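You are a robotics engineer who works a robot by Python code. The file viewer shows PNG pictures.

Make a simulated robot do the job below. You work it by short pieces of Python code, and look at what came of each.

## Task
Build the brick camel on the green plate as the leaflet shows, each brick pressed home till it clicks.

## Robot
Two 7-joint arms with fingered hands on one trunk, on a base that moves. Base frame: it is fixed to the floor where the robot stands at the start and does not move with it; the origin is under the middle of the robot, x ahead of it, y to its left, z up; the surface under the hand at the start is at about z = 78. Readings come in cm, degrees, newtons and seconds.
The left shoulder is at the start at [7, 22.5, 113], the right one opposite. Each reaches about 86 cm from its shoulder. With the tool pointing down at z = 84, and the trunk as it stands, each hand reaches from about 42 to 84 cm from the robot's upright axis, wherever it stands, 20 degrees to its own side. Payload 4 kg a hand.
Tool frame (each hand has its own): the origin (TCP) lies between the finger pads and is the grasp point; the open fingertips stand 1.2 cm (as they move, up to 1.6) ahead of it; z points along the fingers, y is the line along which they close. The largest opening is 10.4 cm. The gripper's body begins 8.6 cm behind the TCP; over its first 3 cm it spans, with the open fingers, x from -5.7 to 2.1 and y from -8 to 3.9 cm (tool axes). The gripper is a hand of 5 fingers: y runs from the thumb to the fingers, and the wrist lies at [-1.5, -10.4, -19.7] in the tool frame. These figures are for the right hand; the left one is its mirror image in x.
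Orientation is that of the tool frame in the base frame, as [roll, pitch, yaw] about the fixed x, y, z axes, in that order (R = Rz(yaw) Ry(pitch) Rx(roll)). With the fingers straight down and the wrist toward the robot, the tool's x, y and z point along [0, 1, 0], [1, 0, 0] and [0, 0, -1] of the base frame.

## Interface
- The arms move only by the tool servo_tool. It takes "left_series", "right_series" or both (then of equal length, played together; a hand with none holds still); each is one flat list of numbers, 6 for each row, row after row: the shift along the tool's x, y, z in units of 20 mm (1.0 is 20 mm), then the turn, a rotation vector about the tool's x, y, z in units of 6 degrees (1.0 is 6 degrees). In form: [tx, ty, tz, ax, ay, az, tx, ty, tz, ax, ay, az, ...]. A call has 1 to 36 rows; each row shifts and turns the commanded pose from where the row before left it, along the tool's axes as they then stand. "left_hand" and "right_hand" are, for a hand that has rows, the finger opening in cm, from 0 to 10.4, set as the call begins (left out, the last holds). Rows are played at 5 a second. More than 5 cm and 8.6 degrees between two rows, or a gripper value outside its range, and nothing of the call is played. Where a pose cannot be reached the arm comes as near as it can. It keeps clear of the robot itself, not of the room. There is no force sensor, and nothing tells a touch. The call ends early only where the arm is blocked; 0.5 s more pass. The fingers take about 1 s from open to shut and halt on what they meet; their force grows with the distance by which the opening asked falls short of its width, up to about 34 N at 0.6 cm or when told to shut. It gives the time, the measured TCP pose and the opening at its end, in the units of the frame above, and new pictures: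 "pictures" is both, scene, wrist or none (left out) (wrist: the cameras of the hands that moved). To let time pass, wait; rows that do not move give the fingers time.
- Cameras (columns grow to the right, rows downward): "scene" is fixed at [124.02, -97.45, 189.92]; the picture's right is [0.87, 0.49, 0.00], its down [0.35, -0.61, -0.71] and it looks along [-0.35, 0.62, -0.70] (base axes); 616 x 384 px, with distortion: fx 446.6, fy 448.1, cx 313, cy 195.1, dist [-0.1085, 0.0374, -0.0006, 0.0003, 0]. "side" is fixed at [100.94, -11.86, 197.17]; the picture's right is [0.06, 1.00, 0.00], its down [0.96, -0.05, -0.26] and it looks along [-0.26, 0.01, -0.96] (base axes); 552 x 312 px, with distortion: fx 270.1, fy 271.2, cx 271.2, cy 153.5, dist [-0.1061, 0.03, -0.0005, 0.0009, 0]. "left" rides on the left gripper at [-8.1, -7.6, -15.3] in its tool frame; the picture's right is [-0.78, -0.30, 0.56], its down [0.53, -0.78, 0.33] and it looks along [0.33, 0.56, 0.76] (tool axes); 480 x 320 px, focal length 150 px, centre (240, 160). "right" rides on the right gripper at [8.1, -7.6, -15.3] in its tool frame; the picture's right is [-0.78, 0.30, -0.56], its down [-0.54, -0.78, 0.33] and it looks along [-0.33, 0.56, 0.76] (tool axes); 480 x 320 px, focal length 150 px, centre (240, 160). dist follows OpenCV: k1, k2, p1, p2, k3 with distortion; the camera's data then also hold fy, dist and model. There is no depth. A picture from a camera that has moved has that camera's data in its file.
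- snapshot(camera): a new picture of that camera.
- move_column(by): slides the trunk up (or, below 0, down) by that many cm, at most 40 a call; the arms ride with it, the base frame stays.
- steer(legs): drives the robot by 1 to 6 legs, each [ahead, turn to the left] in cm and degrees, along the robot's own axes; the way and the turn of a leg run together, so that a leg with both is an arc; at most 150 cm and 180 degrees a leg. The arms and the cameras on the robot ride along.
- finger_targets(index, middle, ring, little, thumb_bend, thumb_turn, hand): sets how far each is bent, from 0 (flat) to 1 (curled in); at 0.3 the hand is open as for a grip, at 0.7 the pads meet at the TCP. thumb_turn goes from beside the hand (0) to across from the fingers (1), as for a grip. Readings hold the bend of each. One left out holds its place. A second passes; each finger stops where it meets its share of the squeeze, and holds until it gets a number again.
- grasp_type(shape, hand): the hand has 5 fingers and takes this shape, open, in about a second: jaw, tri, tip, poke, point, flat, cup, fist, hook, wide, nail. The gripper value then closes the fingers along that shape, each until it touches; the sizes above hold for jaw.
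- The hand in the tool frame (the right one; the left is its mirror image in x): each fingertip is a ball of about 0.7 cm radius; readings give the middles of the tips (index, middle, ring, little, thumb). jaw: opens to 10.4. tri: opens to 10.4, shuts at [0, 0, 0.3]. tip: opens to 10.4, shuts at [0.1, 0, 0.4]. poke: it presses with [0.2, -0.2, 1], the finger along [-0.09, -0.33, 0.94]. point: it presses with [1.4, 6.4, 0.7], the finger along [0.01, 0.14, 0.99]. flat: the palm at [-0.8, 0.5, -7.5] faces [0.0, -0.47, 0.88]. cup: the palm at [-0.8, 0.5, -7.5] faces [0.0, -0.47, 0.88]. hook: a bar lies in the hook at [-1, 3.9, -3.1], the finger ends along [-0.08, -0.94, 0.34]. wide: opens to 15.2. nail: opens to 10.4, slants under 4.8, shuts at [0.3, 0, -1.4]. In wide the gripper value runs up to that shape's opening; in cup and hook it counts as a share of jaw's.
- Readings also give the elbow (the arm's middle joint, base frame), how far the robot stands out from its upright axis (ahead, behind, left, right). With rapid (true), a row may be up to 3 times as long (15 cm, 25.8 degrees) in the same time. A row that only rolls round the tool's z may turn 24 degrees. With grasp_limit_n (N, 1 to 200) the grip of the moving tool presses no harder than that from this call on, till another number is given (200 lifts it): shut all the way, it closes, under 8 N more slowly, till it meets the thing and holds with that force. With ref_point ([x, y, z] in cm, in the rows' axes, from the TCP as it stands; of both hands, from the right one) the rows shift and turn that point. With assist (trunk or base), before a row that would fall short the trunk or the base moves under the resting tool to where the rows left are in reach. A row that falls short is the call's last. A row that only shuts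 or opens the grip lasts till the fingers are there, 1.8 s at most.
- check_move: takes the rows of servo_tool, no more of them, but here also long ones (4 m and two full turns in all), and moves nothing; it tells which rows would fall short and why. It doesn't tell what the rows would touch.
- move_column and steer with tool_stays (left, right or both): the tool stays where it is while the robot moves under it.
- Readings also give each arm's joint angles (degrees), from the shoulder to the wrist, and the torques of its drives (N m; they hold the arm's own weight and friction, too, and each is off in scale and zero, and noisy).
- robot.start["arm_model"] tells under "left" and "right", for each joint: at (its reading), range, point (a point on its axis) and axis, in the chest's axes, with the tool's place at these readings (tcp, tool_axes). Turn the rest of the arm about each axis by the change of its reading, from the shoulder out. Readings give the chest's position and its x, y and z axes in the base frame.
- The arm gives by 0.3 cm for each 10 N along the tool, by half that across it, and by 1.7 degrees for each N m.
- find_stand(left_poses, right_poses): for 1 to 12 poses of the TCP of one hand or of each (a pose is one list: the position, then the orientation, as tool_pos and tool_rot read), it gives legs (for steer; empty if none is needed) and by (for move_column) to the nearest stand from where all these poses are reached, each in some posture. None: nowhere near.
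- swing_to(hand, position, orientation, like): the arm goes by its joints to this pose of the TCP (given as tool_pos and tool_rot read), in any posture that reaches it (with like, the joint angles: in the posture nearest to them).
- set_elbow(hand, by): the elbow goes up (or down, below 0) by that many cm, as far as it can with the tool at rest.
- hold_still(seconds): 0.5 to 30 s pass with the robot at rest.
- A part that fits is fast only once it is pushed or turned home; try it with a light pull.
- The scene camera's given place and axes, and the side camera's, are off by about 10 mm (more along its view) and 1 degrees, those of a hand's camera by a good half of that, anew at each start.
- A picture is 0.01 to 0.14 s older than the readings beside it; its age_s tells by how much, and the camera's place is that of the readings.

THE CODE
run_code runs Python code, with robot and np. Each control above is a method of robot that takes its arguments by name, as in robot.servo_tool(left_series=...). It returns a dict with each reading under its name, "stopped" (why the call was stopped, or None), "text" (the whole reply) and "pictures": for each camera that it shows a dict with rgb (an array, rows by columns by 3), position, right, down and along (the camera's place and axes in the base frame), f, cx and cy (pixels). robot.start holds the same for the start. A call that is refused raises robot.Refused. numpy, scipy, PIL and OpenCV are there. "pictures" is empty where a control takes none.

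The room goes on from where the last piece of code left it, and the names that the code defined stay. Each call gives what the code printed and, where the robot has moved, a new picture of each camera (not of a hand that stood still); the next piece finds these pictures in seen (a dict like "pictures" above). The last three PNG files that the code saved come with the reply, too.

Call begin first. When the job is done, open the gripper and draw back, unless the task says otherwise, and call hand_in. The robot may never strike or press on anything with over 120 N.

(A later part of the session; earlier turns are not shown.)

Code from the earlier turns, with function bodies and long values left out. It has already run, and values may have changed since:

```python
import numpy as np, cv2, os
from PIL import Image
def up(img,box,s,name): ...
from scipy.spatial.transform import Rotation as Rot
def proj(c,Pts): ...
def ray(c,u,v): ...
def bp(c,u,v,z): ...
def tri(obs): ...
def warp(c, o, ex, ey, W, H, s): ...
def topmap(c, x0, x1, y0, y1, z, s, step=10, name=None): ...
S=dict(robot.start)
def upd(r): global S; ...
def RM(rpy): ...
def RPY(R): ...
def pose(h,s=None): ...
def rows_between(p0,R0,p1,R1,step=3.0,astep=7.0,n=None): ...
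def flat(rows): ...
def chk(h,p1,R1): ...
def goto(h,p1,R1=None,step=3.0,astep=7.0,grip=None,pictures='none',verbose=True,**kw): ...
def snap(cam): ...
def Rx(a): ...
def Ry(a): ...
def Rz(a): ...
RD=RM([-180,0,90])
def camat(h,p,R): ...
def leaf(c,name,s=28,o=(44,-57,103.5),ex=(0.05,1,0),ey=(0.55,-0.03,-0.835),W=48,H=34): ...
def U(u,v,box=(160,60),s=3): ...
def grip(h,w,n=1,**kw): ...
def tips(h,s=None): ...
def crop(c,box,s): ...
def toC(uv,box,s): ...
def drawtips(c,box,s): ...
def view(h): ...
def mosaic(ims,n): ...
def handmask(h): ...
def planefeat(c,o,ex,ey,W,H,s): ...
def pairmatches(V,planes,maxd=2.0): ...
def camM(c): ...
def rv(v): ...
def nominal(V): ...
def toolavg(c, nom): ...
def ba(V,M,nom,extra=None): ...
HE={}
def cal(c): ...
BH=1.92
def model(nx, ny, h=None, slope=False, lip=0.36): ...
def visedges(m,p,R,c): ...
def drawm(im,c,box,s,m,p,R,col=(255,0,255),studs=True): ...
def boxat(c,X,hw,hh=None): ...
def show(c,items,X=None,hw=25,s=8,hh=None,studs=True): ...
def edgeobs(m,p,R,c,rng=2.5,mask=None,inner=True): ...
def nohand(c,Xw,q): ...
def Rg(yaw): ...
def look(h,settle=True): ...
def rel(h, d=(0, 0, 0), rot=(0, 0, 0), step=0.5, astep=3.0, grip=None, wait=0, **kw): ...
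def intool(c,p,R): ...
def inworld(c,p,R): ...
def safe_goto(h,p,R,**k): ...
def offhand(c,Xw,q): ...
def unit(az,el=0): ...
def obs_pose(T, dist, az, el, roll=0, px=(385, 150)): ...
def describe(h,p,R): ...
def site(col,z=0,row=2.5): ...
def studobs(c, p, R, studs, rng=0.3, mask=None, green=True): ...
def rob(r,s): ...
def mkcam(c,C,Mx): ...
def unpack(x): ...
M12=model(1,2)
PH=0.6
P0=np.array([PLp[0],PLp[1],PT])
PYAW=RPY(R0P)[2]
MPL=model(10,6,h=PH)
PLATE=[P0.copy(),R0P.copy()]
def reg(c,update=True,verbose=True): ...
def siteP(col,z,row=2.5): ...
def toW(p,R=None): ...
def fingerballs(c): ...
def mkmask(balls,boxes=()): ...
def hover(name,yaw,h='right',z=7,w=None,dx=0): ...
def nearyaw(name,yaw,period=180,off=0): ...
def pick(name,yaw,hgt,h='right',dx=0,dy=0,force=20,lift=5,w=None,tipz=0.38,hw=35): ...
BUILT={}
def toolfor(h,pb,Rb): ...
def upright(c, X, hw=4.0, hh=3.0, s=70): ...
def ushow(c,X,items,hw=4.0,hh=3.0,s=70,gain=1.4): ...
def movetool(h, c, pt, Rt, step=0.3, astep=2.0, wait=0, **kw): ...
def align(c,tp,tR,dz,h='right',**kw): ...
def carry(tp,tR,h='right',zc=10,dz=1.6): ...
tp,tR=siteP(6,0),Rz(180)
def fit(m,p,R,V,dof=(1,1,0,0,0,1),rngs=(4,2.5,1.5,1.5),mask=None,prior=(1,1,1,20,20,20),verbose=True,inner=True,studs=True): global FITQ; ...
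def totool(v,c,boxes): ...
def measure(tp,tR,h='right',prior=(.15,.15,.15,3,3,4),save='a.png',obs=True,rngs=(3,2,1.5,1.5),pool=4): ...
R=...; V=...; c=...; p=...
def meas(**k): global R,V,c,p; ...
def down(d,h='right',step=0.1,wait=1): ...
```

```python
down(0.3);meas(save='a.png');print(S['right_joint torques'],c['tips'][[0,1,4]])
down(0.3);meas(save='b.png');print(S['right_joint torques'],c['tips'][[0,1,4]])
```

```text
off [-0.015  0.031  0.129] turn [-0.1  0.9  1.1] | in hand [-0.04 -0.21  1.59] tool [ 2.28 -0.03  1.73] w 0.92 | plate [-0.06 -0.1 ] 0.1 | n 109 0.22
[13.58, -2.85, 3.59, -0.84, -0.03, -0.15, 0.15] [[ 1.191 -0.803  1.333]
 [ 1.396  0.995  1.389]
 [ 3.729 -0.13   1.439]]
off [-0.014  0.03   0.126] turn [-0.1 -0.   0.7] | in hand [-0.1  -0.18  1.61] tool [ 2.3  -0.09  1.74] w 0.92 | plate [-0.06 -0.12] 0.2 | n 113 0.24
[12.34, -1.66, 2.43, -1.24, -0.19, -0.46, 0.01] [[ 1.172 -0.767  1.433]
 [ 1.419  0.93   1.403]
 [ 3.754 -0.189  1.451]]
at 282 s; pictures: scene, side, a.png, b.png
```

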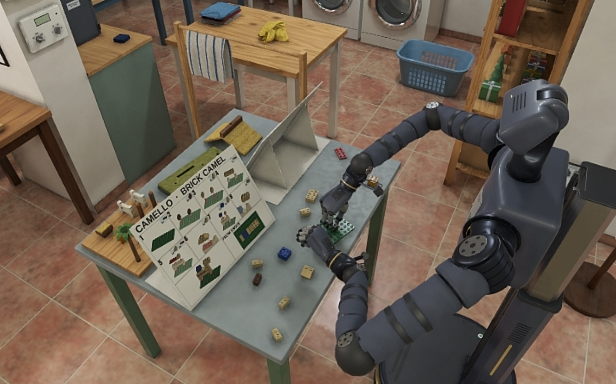

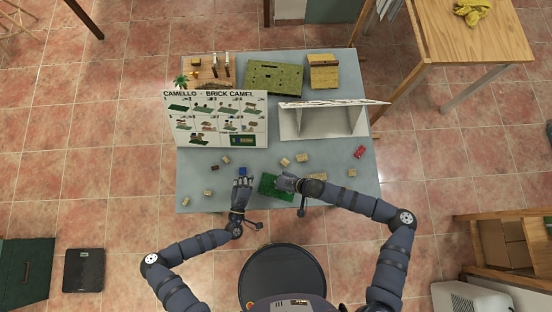

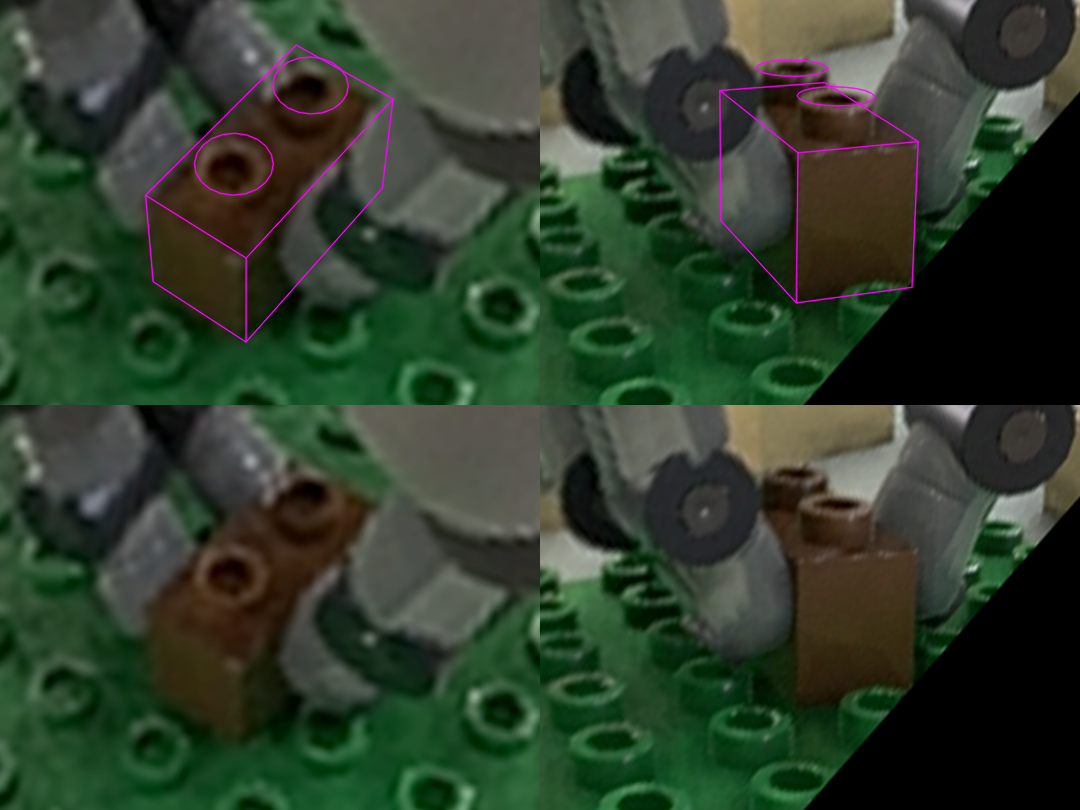

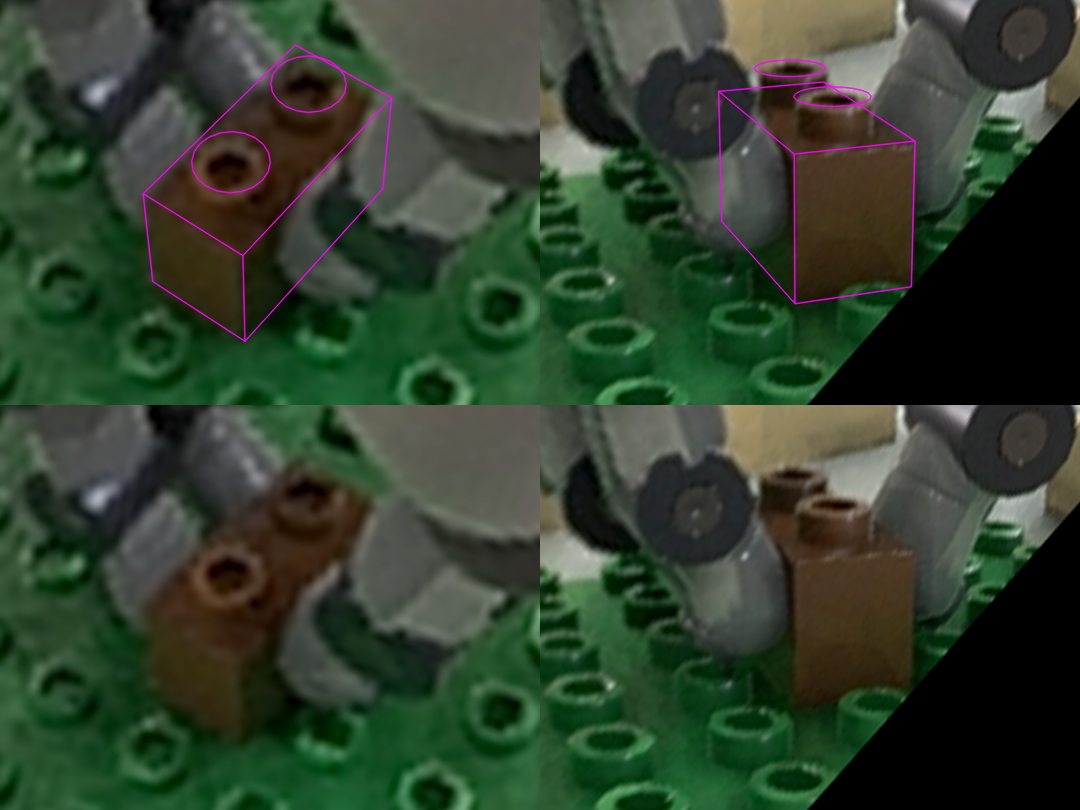

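```python
down(-0.95,step=0.2);meas(save=None);print(S['right_joint torques'])
z0=look('left',False)
down(-0.3,step=0.1);
z1=look('left');z1r=look('right',False);print(S['right_joint torques'],z1r['tool'][0])
X=toW(siteP(4.5,0.5))
Image.fromarray(np.vstack([ushow(z,X,[(MPL,PLATE[0]-[0,0,PH],PLATE[1])],10,4,60) for z in (z0,z1)])).save('a.png')
```

```text
off [-0.011  0.049  0.123] turn [0.3 0.1 0.7] | in hand [-0.12 -0.18  1.61] tool [ 2.31 -0.09  1.74] w 0.94 | plate [-0.16 -0.02] -0.1 | n 111 0.18
[20.04, -1.2, 8.97, -0.04, 0.05, 0.28, 0.16]
[20.78, -1.91, 9.61, 0.57, 0.09, 0.41, 0.28] [83.898 -6.027 80.69 ]
at 286 s; pictures: scene, side, a.png
```

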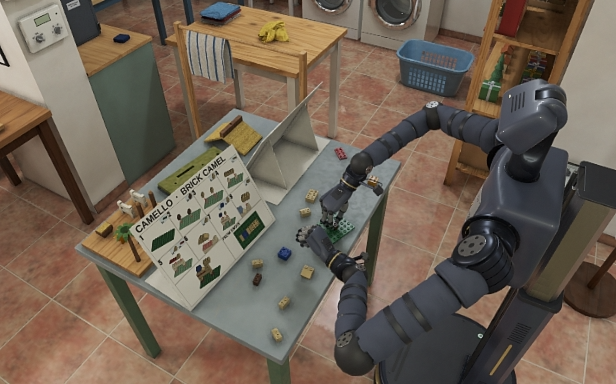

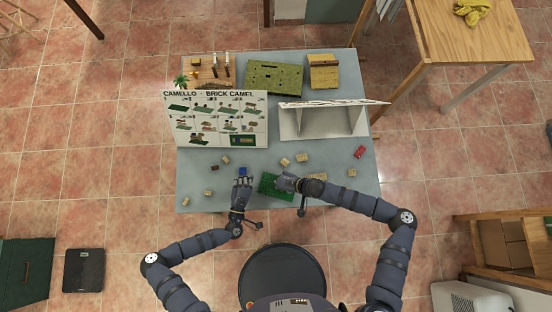

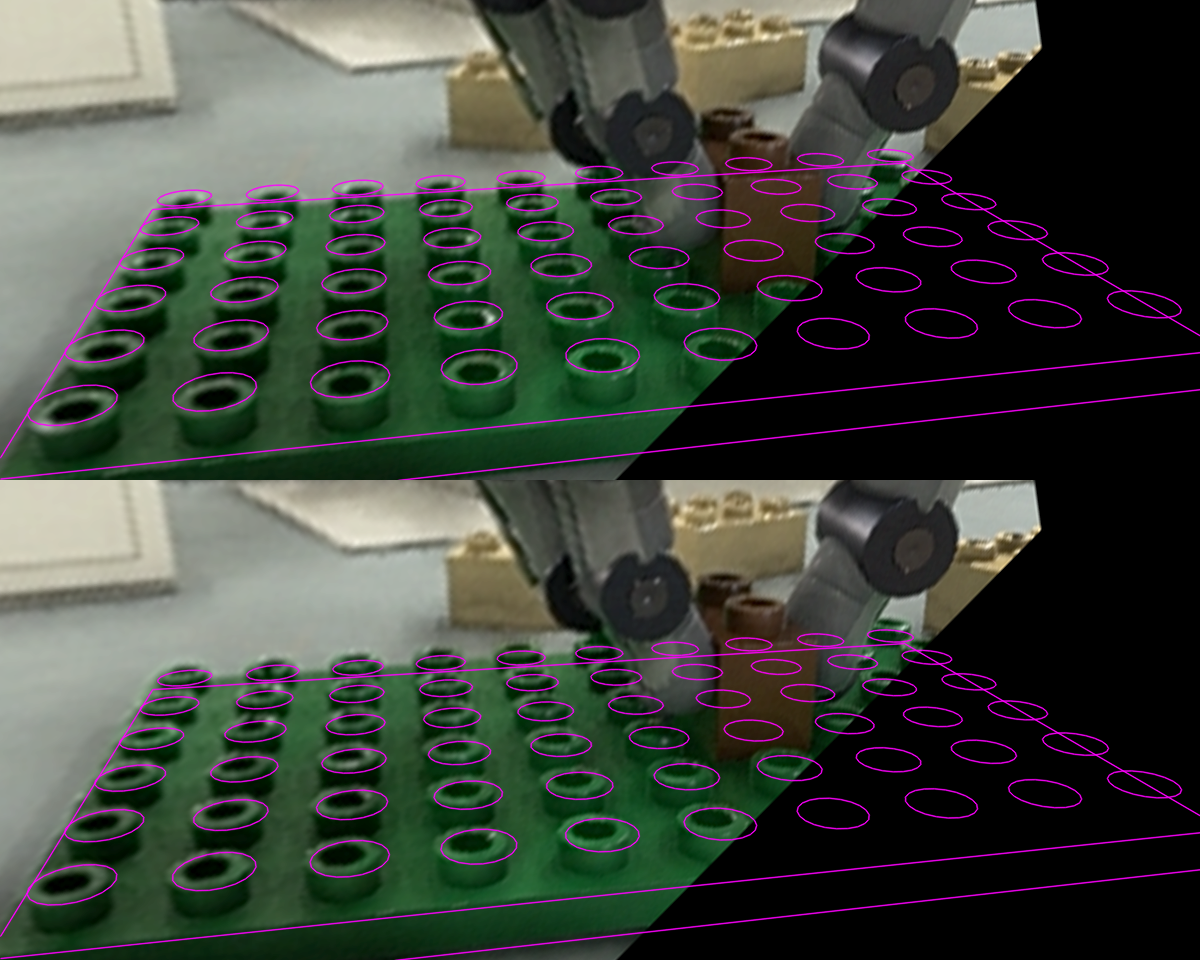

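```python
rel('right',[0,0,-0.4],step=0.1)
grip('right',2.6,5)
rel('right',[0,0,5],step=0.6)
p_,R_=obs_pose(toW(siteP(5.5,0.8)),13.5,PYAW-90,11,25,px=(400,140));describe('left',p_,R_)
safe_goto('left',p_,R_,step=1.0)
def check(items,X=None,hw=4,hh=3,s=90,both=True,name='a.png',dof=(1,1,1,1,1,1),fitit=True):
    V=[reg(look('left'))]+([reg(look('right',False))] if both else [])
    out=[]
    for k,(m,p,R) in items.items():
        if not fitit: out.append((m,p,R));continue
        mask=mkmask(fingerballs(V[-1]) if both else [],[b for n,b in {**BUILT,**items}.items() if n!=k])
        q=fit(m,p,R,V,dof=dof,prior=(.1,.1,.2,2,2,2),mask=mask,rngs=(2.4,1.5,1.5),verbose=False)
        print(k,'off',(q[0]-p).round(3),np.degrees(Rot.from_matrix(q[1]@R.T).as_rotvec()).round(1),'n',FITQ['n'],FITQ['med'],FITQ['sd'][:3]);out.append((m,p,R))
    if X is None: X=out[0][1]+[0,0,1]
    Image.fromarray(mosaic([ushow(v,X,it,hw,hh,s) for it in (out,[]) for v in V],len(V))).save(name)
    return V
V=check({'brown1':(M12,tp,tR)})
```

```text
tcp [ 79.6 -16.4  89.4] cam [ 95.9 -11.1  81.9] wrist [101.2 -20.3  85.4] z [-0.97 -0.14 -0.19] y [-0.24  0.52  0.82]
left at [ 79.75 -16.31  89.41] [103.1 -32.7 -88.8] err [ 0.16  0.04 -0.  ] 0.29 w 0.03
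 reg left n 27 med 0.08 plate moved [-0.15 -0.02] -0.53
 reg right n 45 med 0.08 plate moved [-0.08  0.11] -0.39
brown1 off [0.004 0.123 0.083] [ 0.1  0.4 -0.3] n 147 0.19 [0.012 0.029 0.014]
at 293 s; pictures: scene, right, left, side, a.png
```

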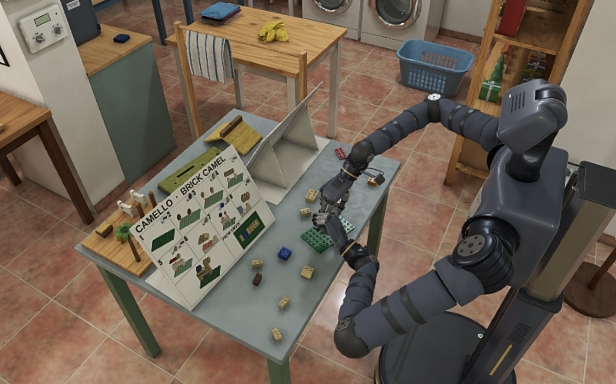

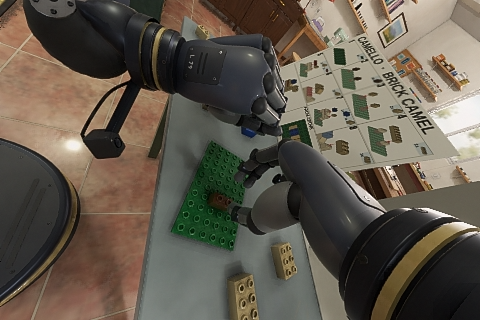

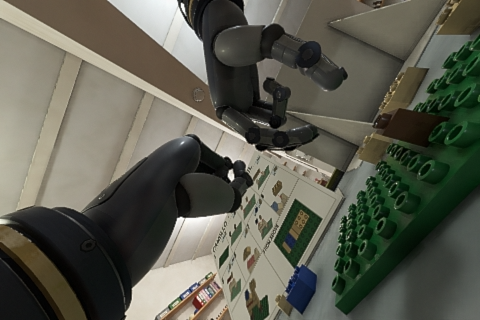

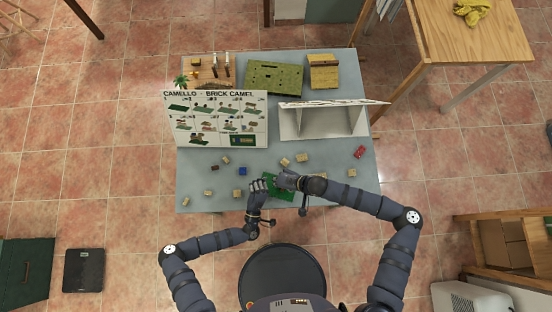

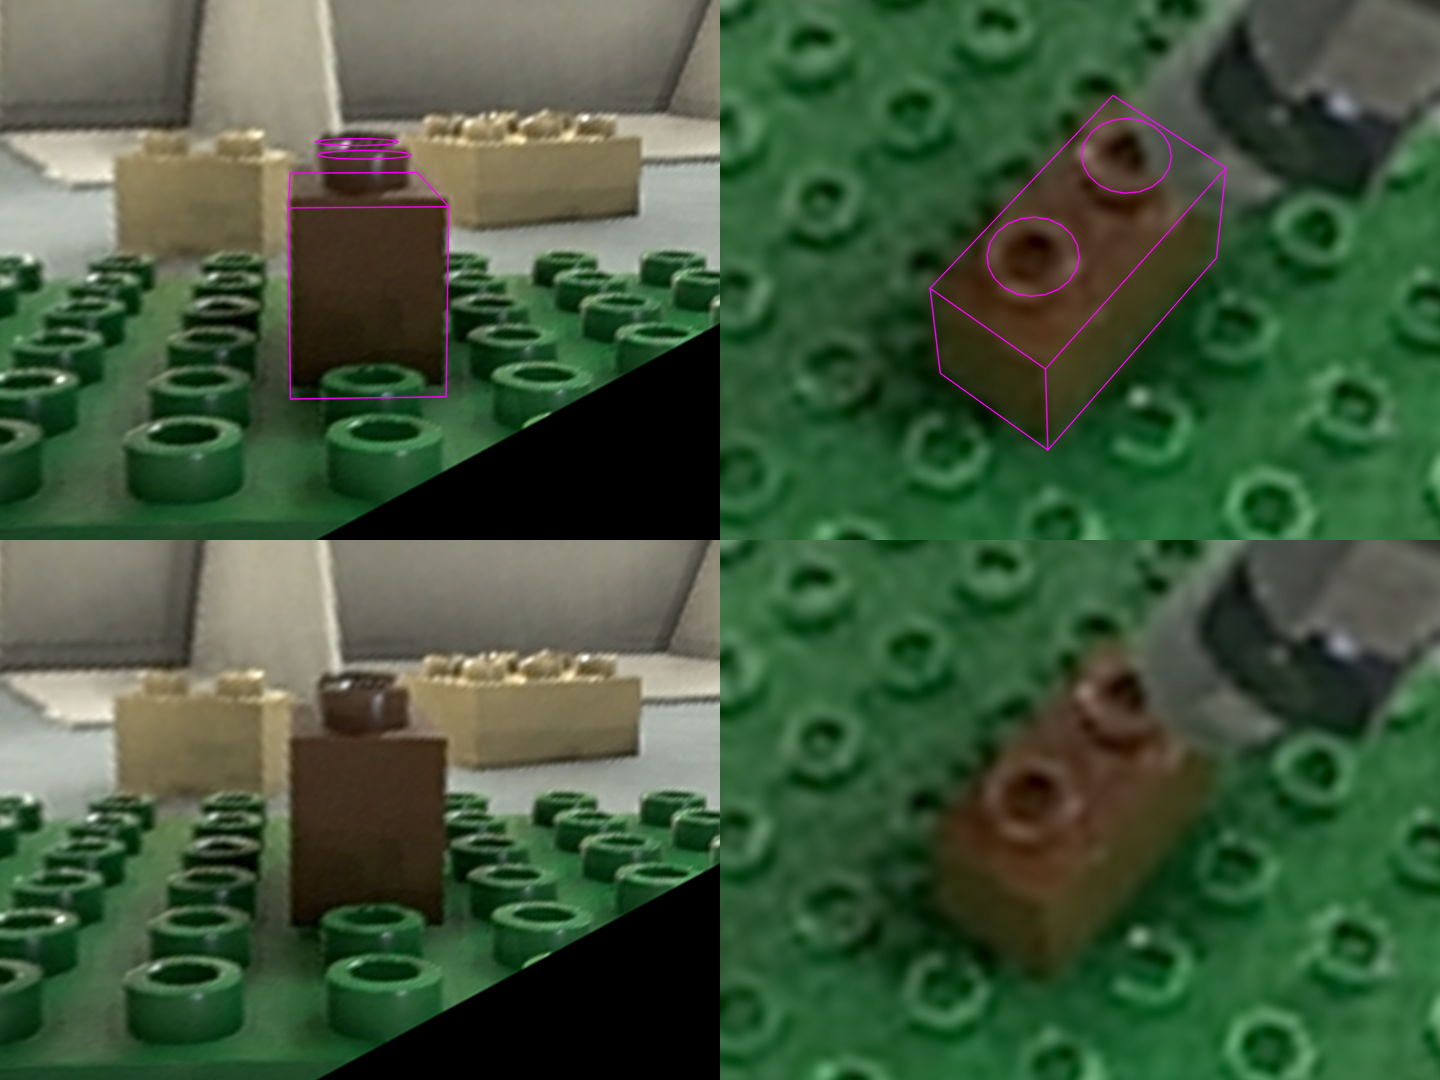

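```python
AM=robot.start['arm_model']
def fk(h,q,s=None):
    s=s or S;a=AM[h];Rm=np.eye(3);t=np.zeros(3);ax=[];pts=[]
    for i in range(7):
        pt=Rm@np.array(a['point'][i])+t;u=Rm@np.array(a['axis'][i]);ax.append(u);pts.append(pt)
        Q=rv(u*(q[i]-a['at'][i]));Rm=Q@Rm;t=Q@(t-pt)+pt
    C=np.array(s['chest axes']).T;cp=np.array(s['chest position'])
    return C@(Rm@np.array(a['tcp'])+t)+cp,np.array(ax)@C.T,np.array(pts)@C.T+cp
def force(h,tau0):
    tcp,ax,pts=fk(h,S[h+'_joint angles']);J=np.cross(ax,tcp-pts)/100
    d=np.array(S[h+'_joint torques'])-tau0
    return round(float(-(J[:,2]@d)/(J[:,2]@J[:,2])),1)
print(fk('right',S['right_joint angles'])[0],S['right_tool_pos'])
r=upd(robot.grasp_type(shape='poke',hand='right'));print(r['right_fingertips'],r['right_gripper_width'])
c=reg(look('right'));co=reg(look('left',False))
Image.fromarray(ushow(co,tp+[0,0,6],[],9,7,50)).save('a.png')
```

```text
[83.828 -6.218 85.157] [83.81, -6.0, 85.13]
[[0.33, -0.49, 0.05], [-0.95, -0.21, -4.27], [-2.52, -0.77, -4.94], [-3.82, -0.79, -5.75], [1.6, 0.53, -3.69]] 0.01
 reg right n 46 med 0.06 plate moved [-0.08  0.11] -0.32
 reg left n 27 med 0.06 plate moved [-0.15 -0.01] -0.54
at 295 s; pictures: scene, right, side, a.png
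```

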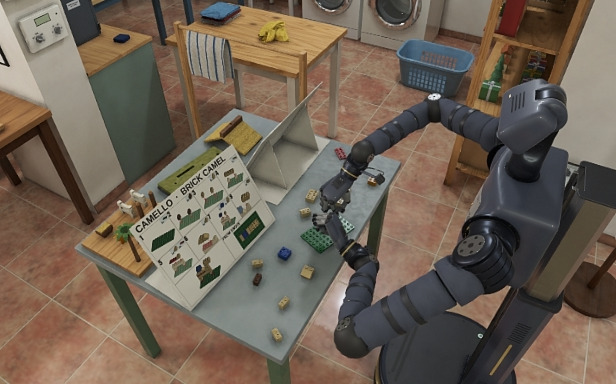

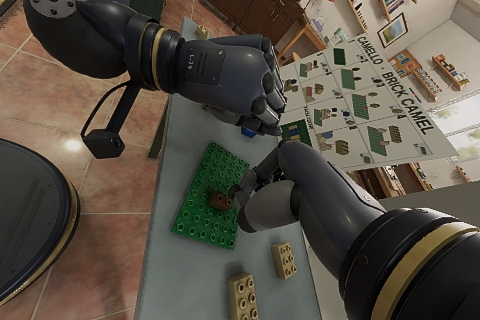

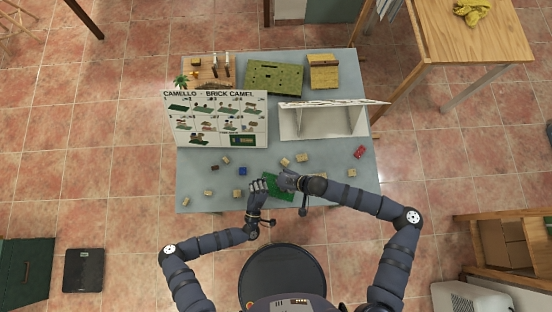

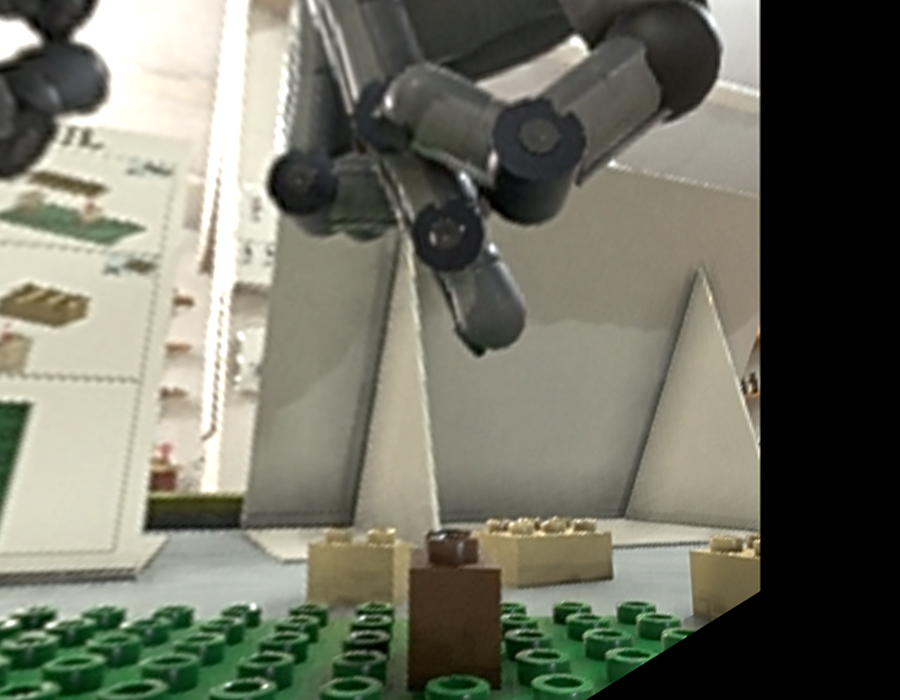

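```python
def pokeR(yawP,tilt=17):
    return Rz(yawP)@Ry(-tilt)@RD
print(pokeR(180)@[-0.09,-0.33,0.94])
def poke_to(X,yawP,h='right',tilt=17,step=0.8):
    # ball centre of the index to X (plate frame)
    c=reg(look(h),verbose=False);Rt=pokeR(yawP,tilt);pt=np.array(X)-Rt@np.array(S[h+'_fingertips'][0])
    movetool(h,c,pt,Rt,step=step,astep=5)
    c=reg(look(h),verbose=False);print('tip',c['tips'][0].round(2),'aim',np.round(X,2));return c
def height(k,m,p,R,co,extra=()):
    q=fit(m,p,R,[co],dof=(1,0,1,0,0,0),prior=(.1,.1,.2,2,2,2),mask=mkmask(list(extra),[b for n,b in BUILT.items() if n!=k]),rngs=(2.4,1.5,1.5),verbose=False)
    return (q[0]-p).round(3)
c=poke_to(tp+[0,0,5],180)
c=poke_to(tp+[0,0,3.45],180,step=0.4)
tau0=np.array(S['right_joint torques'])
ims=[]
for i in range(5):
    down(0.35);c=reg(look('right'),verbose=False);co=reg(look('left',False),verbose=False)
    print('tip',c['tips'][0].round(2),S['right_fingertips'][0],'F',force('right',tau0),'brick',height('brown1',M12,tp,tR,co,[(c['tips'][0],0.9)]),(PLATE[0]-P0)[:2].round(2))
    ims.append(ushow(co,tp+[0,0,2],[],2,3,70))
Image.fromarray(np.hstack(ims)).save('a.png')
```

```text
[ 0.041  0.09  -0.995]
tip [2.42 0.01 4.99] aim [2.4 0.  5. ]
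tip [ 2.37 -0.    3.5 ] aim [2.4  0.   3.45]
tip [2.41 0.01 3.16] [0.42, -1.02, -0.06] F 1.1 brick [0.003 0.    0.107] [-0.15 -0.02]
tip [0.53 0.31 2.76] [0.11, 0.78, 0.51] F 1.8 brick [-0.021  0.     0.107] [-0.15 -0.  ]
tip [1.27 0.19 2.39] [0.2, -0.05, 0.33] F 2.0 brick [-0.002  0.     0.119] [-0.07  0.14]
tip [0.92 0.22 2.05] [0.19, 0.1, 0.33] F 0.0 brick [-0.03   0.     0.116] [-0.    0.34]
tip [0.9  0.24 1.74] [0.19, 0.1, 0.33] F 1.3 brick [-0.033  0.     0.115] [0.   0.34]
at 308 s; pictures: scene, right, side, a.png
```

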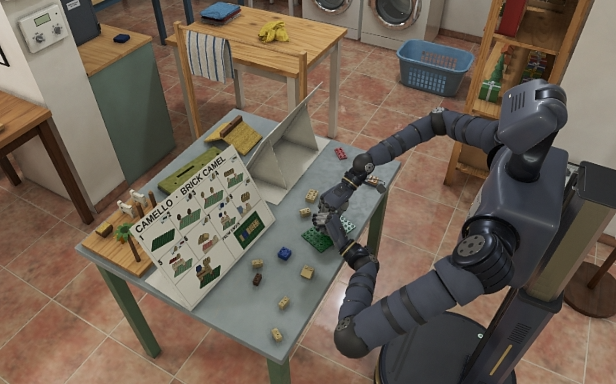

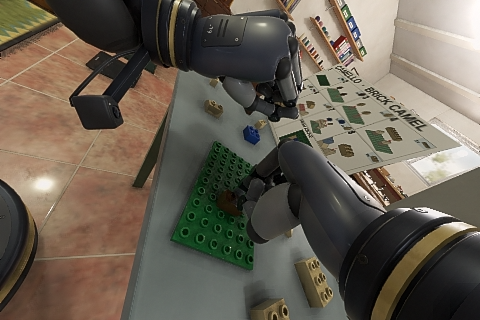

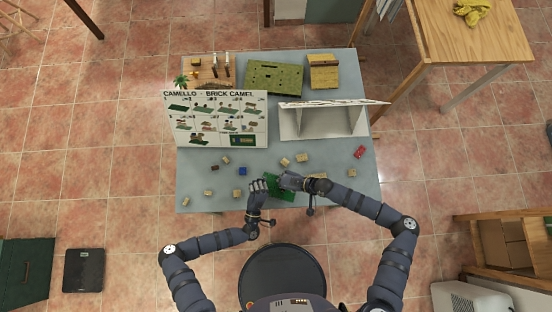

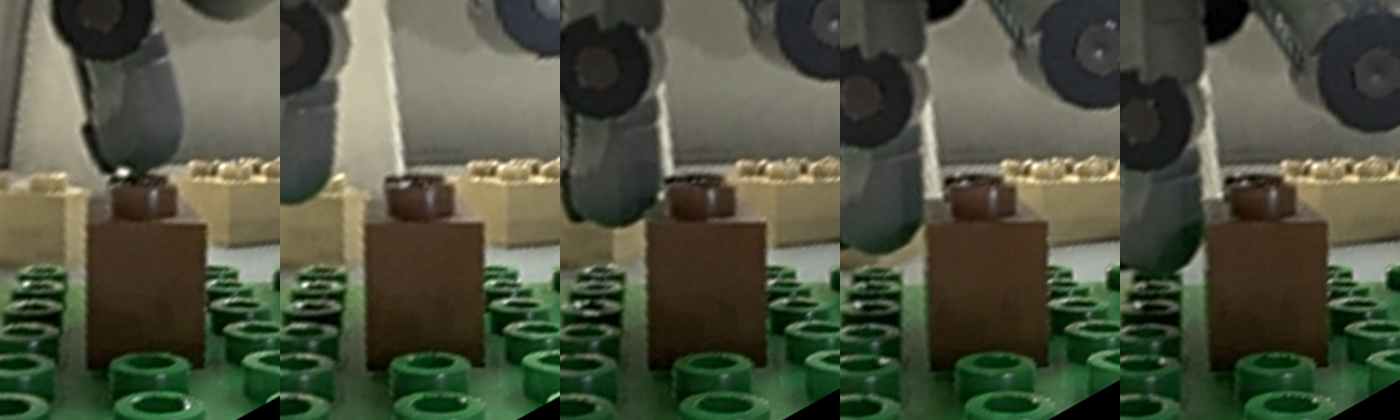

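```python
rel('right',toW(np.array([-0.6,0,0]))-PLATE[0],step=0.3)
rel('right',[0,0,5],step=0.8)
for i in range(3):
    r=upd(robot.servo_tool(right_series=[0.]*12));print(r['right_fingertips'],r['right_bend'],r['right_gripper_width'])
r=upd(robot.servo_tool(right_series=[0.]*12,grasp_limit_n=200));print('no limit',r['right_fingertips'],r['right_bend'],r['right_gripper_width'])
r=upd(robot.grasp_type(shape='poke',hand='right'));print('poke',r['right_fingertips'],r['right_bend'],r['right_gripper_width'])
for i in range(4):
    r=rel('right',[0,0,0.3*(-1)**i],wait=2);print(r['right_fingertips'],r['right_bend'],r['right_gripper_width'])
```

```text
[[0.15, -0.02, 0.31], [-0.91, -0.4, -4.75], [-2.5, -0.71, -5.47], [-3.71, -0.77, -6.11], [0.55, -0.28, -4.09]] [0.71, 0.93, 0.95, 0.96, 1.0, 1.0] 0.01
[[0.15, -0.02, 0.31], [-0.91, -0.4, -4.75], [-2.5, -0.71, -5.47], [-3.71, -0.77, -6.11], [0.55, -0.28, -4.09]] [0.71, 0.93, 0.95, 0.96, 1.0, 1.0] 0.01
[[0.15, -0.02, 0.31], [-0.91, -0.4, -4.75], [-2.5, -0.71, -5.47], [-3.71, -0.77, -6.11], [0.55, -0.28, -4.09]] [0.71, 0.93, 0.95, 0.96, 1.0, 1.0] 0.01
no limit [[0.15, -0.02, 0.31], [-0.91, -0.4, -4.75], [-2.5, -0.71, -5.47], [-3.71, -0.77, -6.11], [0.55, -0.28, -4.09]] [0.71, 0.93, 0.95, 0.96, 1.0, 1.0] 0.01
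poke [[0.15, -0.02, 0.31], [-0.91, -0.4, -4.75], [-2.5, -0.71, -5.47], [-3.71, -0.77, -6.11], [0.55, -0.28, -4.09]] [0.71, 0.93, 0.95, 0.96, 1.0, 1.0] 0.01
[[0.15, -0.02, 0.31], [-0.91, -0.4, -4.75], [-2.5, -0.71, -5.47], [-3.71, -0.77, -6.11], [0.55, -0.28, -4.09]] [0.71, 0.93, 0.95, 0.96, 1.0, 1.0] 0.01
[[0.15, -0.02, 0.31], [-0.91, -0.4, -4.75], [-2.5, -0.71, -5.47], [-3.71, -0.77, -6.11], [0.55, -0.28, -4.09]] [0.71, 0.93, 0.95, 0.96, 1.0, 1.0] 0.01
[[0.15, -0.02, 0.31], [-0.91, -0.4, -4.75], [-2.5, -0.71, -5.47], [-3.71, -0.77, -6.11], [0.55, -0.28, -4.09]] [0.71, 0.93, 0.95, 0.96, 1.0, 1.0] 0.01
[[0.15, -0.02, 0.31], [-0.91, -0.4, -4.75], [-2.5, -0.71, -5.47], [-3.71, -0.77, -6.11], [0.55, -0.28, -4.09]] [0.71, 0.93, 0.95, 0.96, 1.0, 1.0] 0.01
at 316 s; pictures: scene, right, side
```

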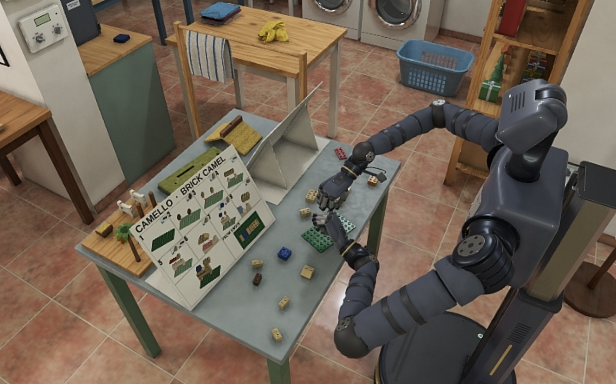

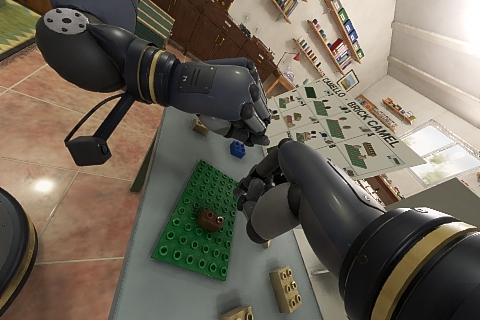

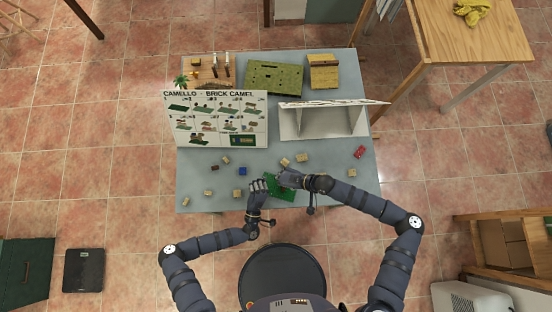

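```python
def poke_press(k,item,X,yawP,n=6,d=0.35,Fmax=45,tilt=17,name='a.png',approach=True):
    global c,tau0
    m,p,R=item
    if approach:
        c=poke_to(np.array(X)+[0,0,2.6],yawP,tilt=tilt)
        c=poke_to(np.array(X)+[0,0,1.45],yawP,step=0.4,tilt=tilt)
        tau0=np.array(S['right_joint torques'])
    ims=[];tot=0
    for i in range(n):
        r=down(d,step=0.12);tot+=d;c=reg(look('right'),verbose=False);co=reg(look('left',False),verbose=False)
        Fz=force('right',tau0)
        print('tip',c['tips'][0].round(2),S['right_fingertips'][0],'F',Fz,'brick',height(k,m,p,R,co,[(c['tips'][0],0.9)]),(PLATE[0]-P0)[:2].round(2))
        ims.append(ushow(co,np.array(X),[],2,3,55))
        if Fz>Fmax or np.linalg.norm((c['tips'][0]-X)[:2])>0.6 or r['stopped']: break
    Image.fromarray(np.hstack(ims)).save(name);return tot
tot=poke_press('brown1',(M12,tp,tR),tp+[0,0,BH],180,n=7)
```

```text
tip [ 2.43 -0.05  4.49] aim [2.4  0.   4.52]
tip [ 2.44 -0.04  3.33] aim [2.4  0.   3.37]
tip [2.43 0.01 2.98] [0.15, -0.02, 0.31] F 1.5 brick [-0.021  0.     0.116] [0.   0.34]
tip [2.16 0.06 2.82] [0.14, 0.23, 0.35] F 4.5 brick [-0.043  0.     0.095] [-0.04  0.36]
tip [ 2.09 -0.02  2.65] [0.26, -0.03, 0.25] F 8.4 brick [-0.012  0.     0.045] [0.1  0.55]
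tip [1.86 0.11 2.4 ] [0.13, 0.08, 0.33] F 9.0 brick [-0.01   0.     0.039] [0.17 0.69]
tip [1.85 0.07 2.27] [0.13, 0.08, 0.33] F 12.8 brick [-0.006  0.     0.035] [0.13 0.58]
tip [ 1.82 -0.06  2.2 ] [0.26, 0.15, 0.37] F 16.6 brick [-0.003  0.     0.039] [0.12 0.64]
tip [1.68 0.02 2.25] [0.18, 0.23, 0.34] F 22.9 brick [-0.006  0.     0.041] [0.13 0.68]
at 331 s; pictures: scene, right, side, a.png
```

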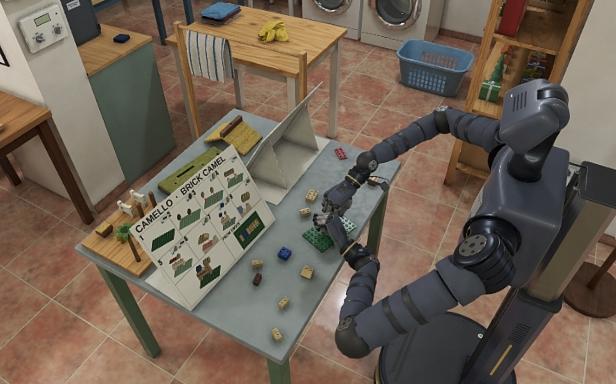

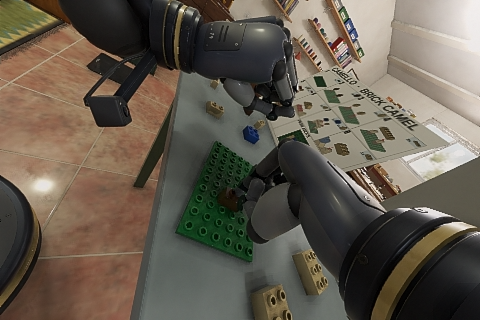

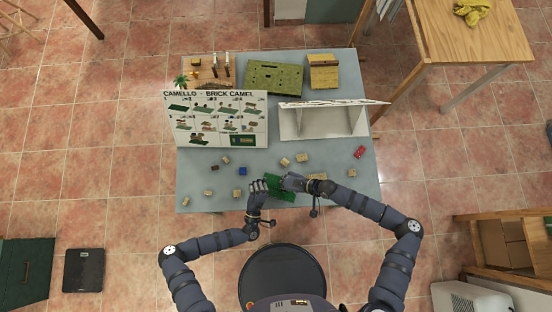

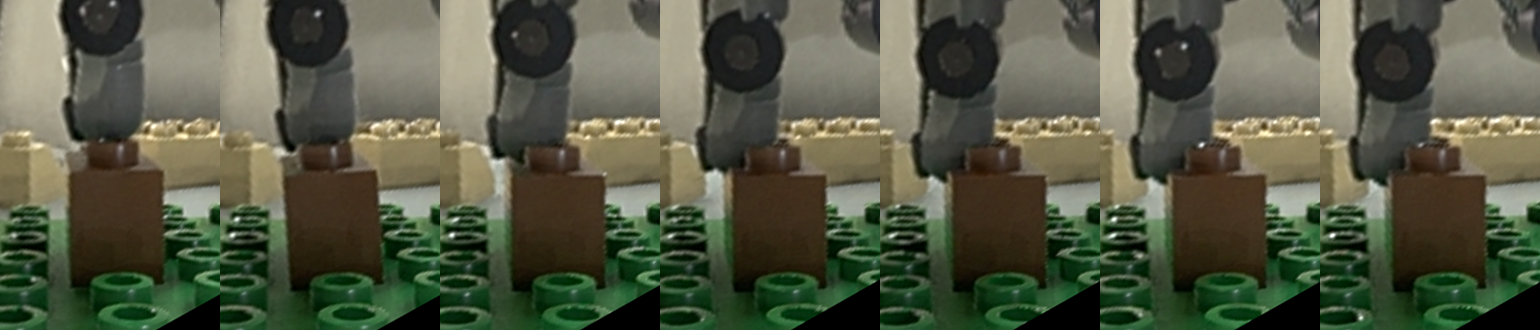

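```python
down(-1.4,step=0.2);rel('right',[0,0,6],step=0.8)
V=check({'brown1':(M12,tp,tR)})
```

```text
reg left n 25 med 0.09 plate moved [-0.02  0.62] -0.33
 reg right n 51 med 0.09 plate moved [0.19 0.67] -0.37
brown1 off [0.013 0.057 0.02 ] [-0.1 -0.6 -0.3] n 185 0.22 [0.003 0.02  0.008]
at 336 s; pictures: scene, right, side, a.png
```

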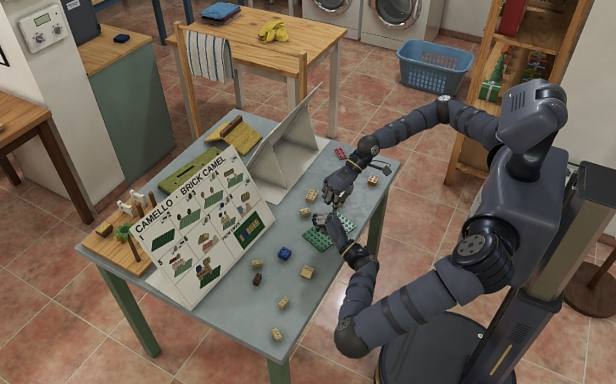

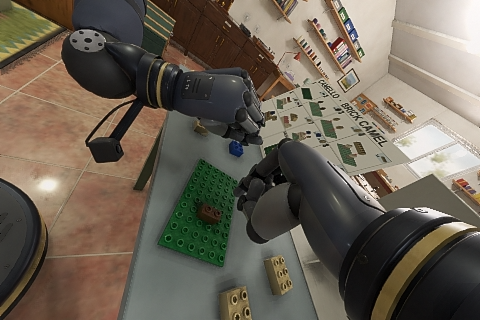

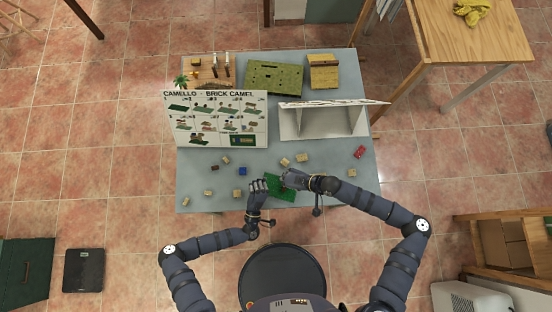

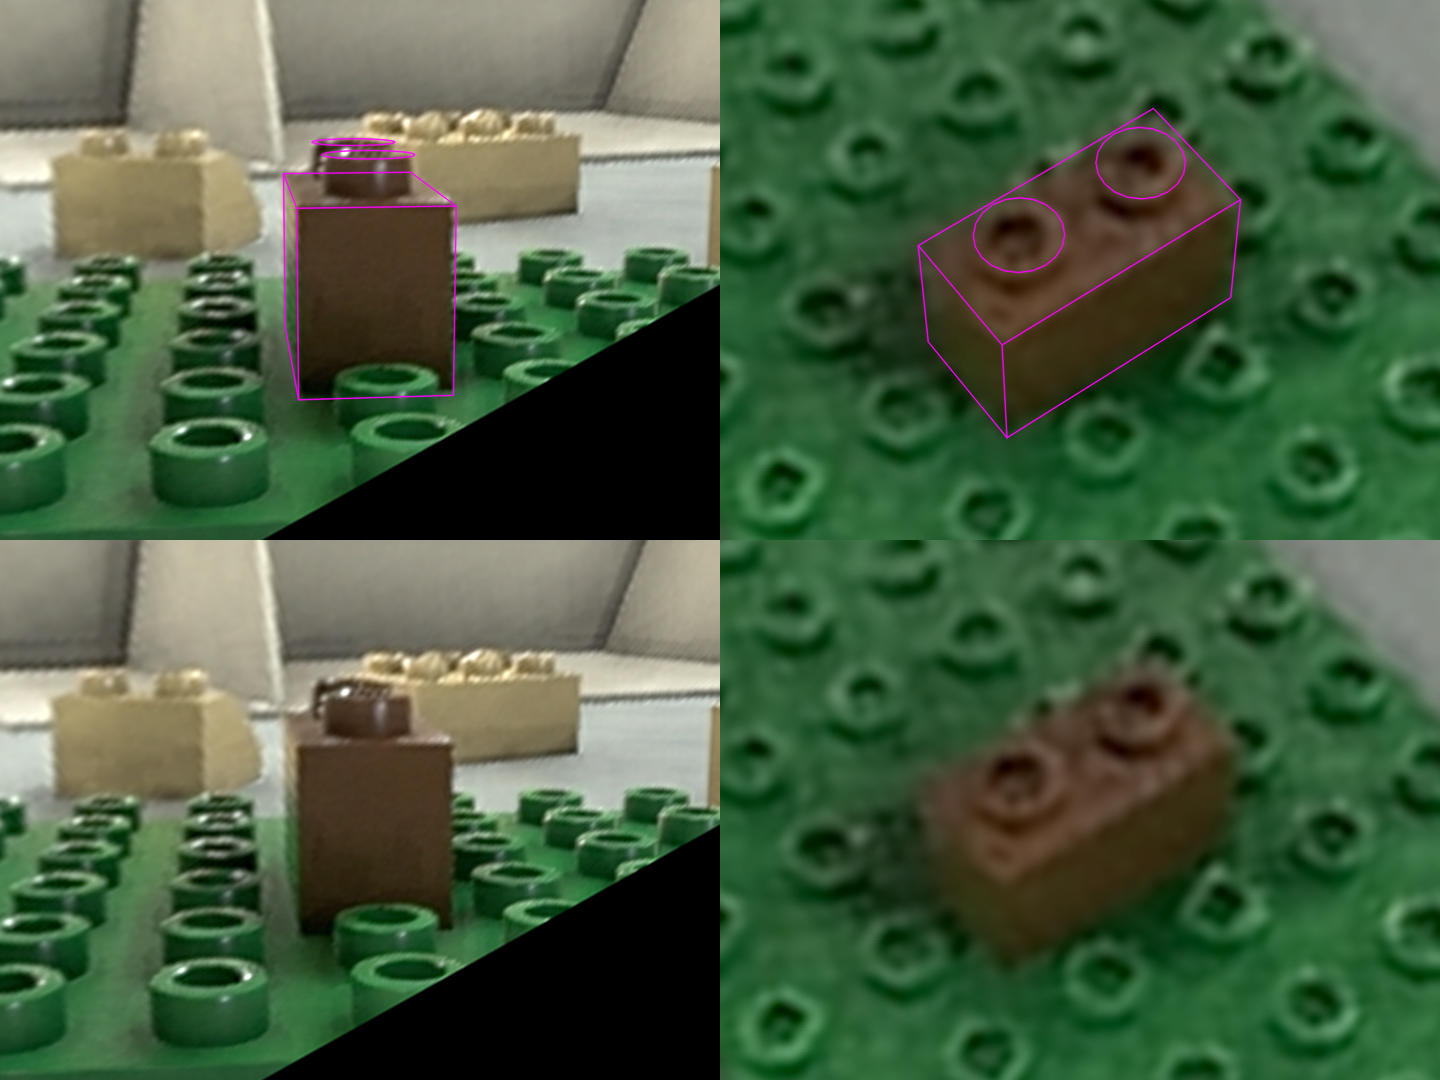

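```python
BUILT['brown1']=(M12,tp.copy(),tR.copy())
OTH={'left':'right','right':'left'}
def obs_pose(T,dist,az,el,roll=0,px=(385,150),h='left'):
    if h=='right': px=(480-px[0],px[1]);roll=-roll
    t,Rc=HE[h];d=Rc@np.array([(px[0]-240)/149.8,(px[1]-160)/149.8,1]);d/=np.linalg.norm(d)
    w=-unit(az,el)
    def fr(a,u):
        u=u-a*(u@a);u/=np.linalg.norm(u);return np.stack([a,u,np.cross(a,u)],1)
    R=rv(w*roll)@fr(w,np.array([0,0,1.]))@fr(d,np.array([0,1.,0])).T
    return np.array(T)-dist*w-R@t,R
def park(h,z=97):
    p,R=pose(h);sg=1 if h=='right' else -1
    goto(h,[p[0]+1,p[1]+sg*2,max(p[2]+4,z)],R,step=2,verbose=False)
    return safe_goto(h,[82,-8+sg*24,z],Rg(180+sg*5),verbose=False)
park('left');park('right')
upd(robot.grasp_type(shape='fist',hand='right'));upd(robot.grasp_type(shape='tri',hand='left'))
c=hover('brown2',186,h='left',w=2.9)
c=pick('brown2',nearyaw('brown2',186),1.5,h='left',force=20)
```

```text
fit [ 72.895 -35.531  77.98 ] [0.  0.  8.7] n 39 med 0.14 sd [0.014 0.021 0.992]
fit [ 72.876 -35.571  77.98 ] [0.  0.  8.5] n 47 med 0.17 sd [0.013 0.019 0.954]
fit [ 72.972 -35.583  77.98 ] [0.  0.  9.6] n 41 med 0.18 sd [0.021 0.025 1.529]
held 0.96 [[-0.92, 1.21, 0.41], [1.11, 1.15, 0.45], [0.01, -1.3, 0.26]]
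fit [ 72.947 -35.677  82.979] [-2.1 -0.3 10.6] n 33 med 0.09 sd [0.037 0.04  0.077 0.877 1.054 1.545]
in hand [ 0.253 -0.075  1.88 ] before [ 0.095 -0.032  1.862]
at 359 s; pictures: scene, right, left, side, a.png
```

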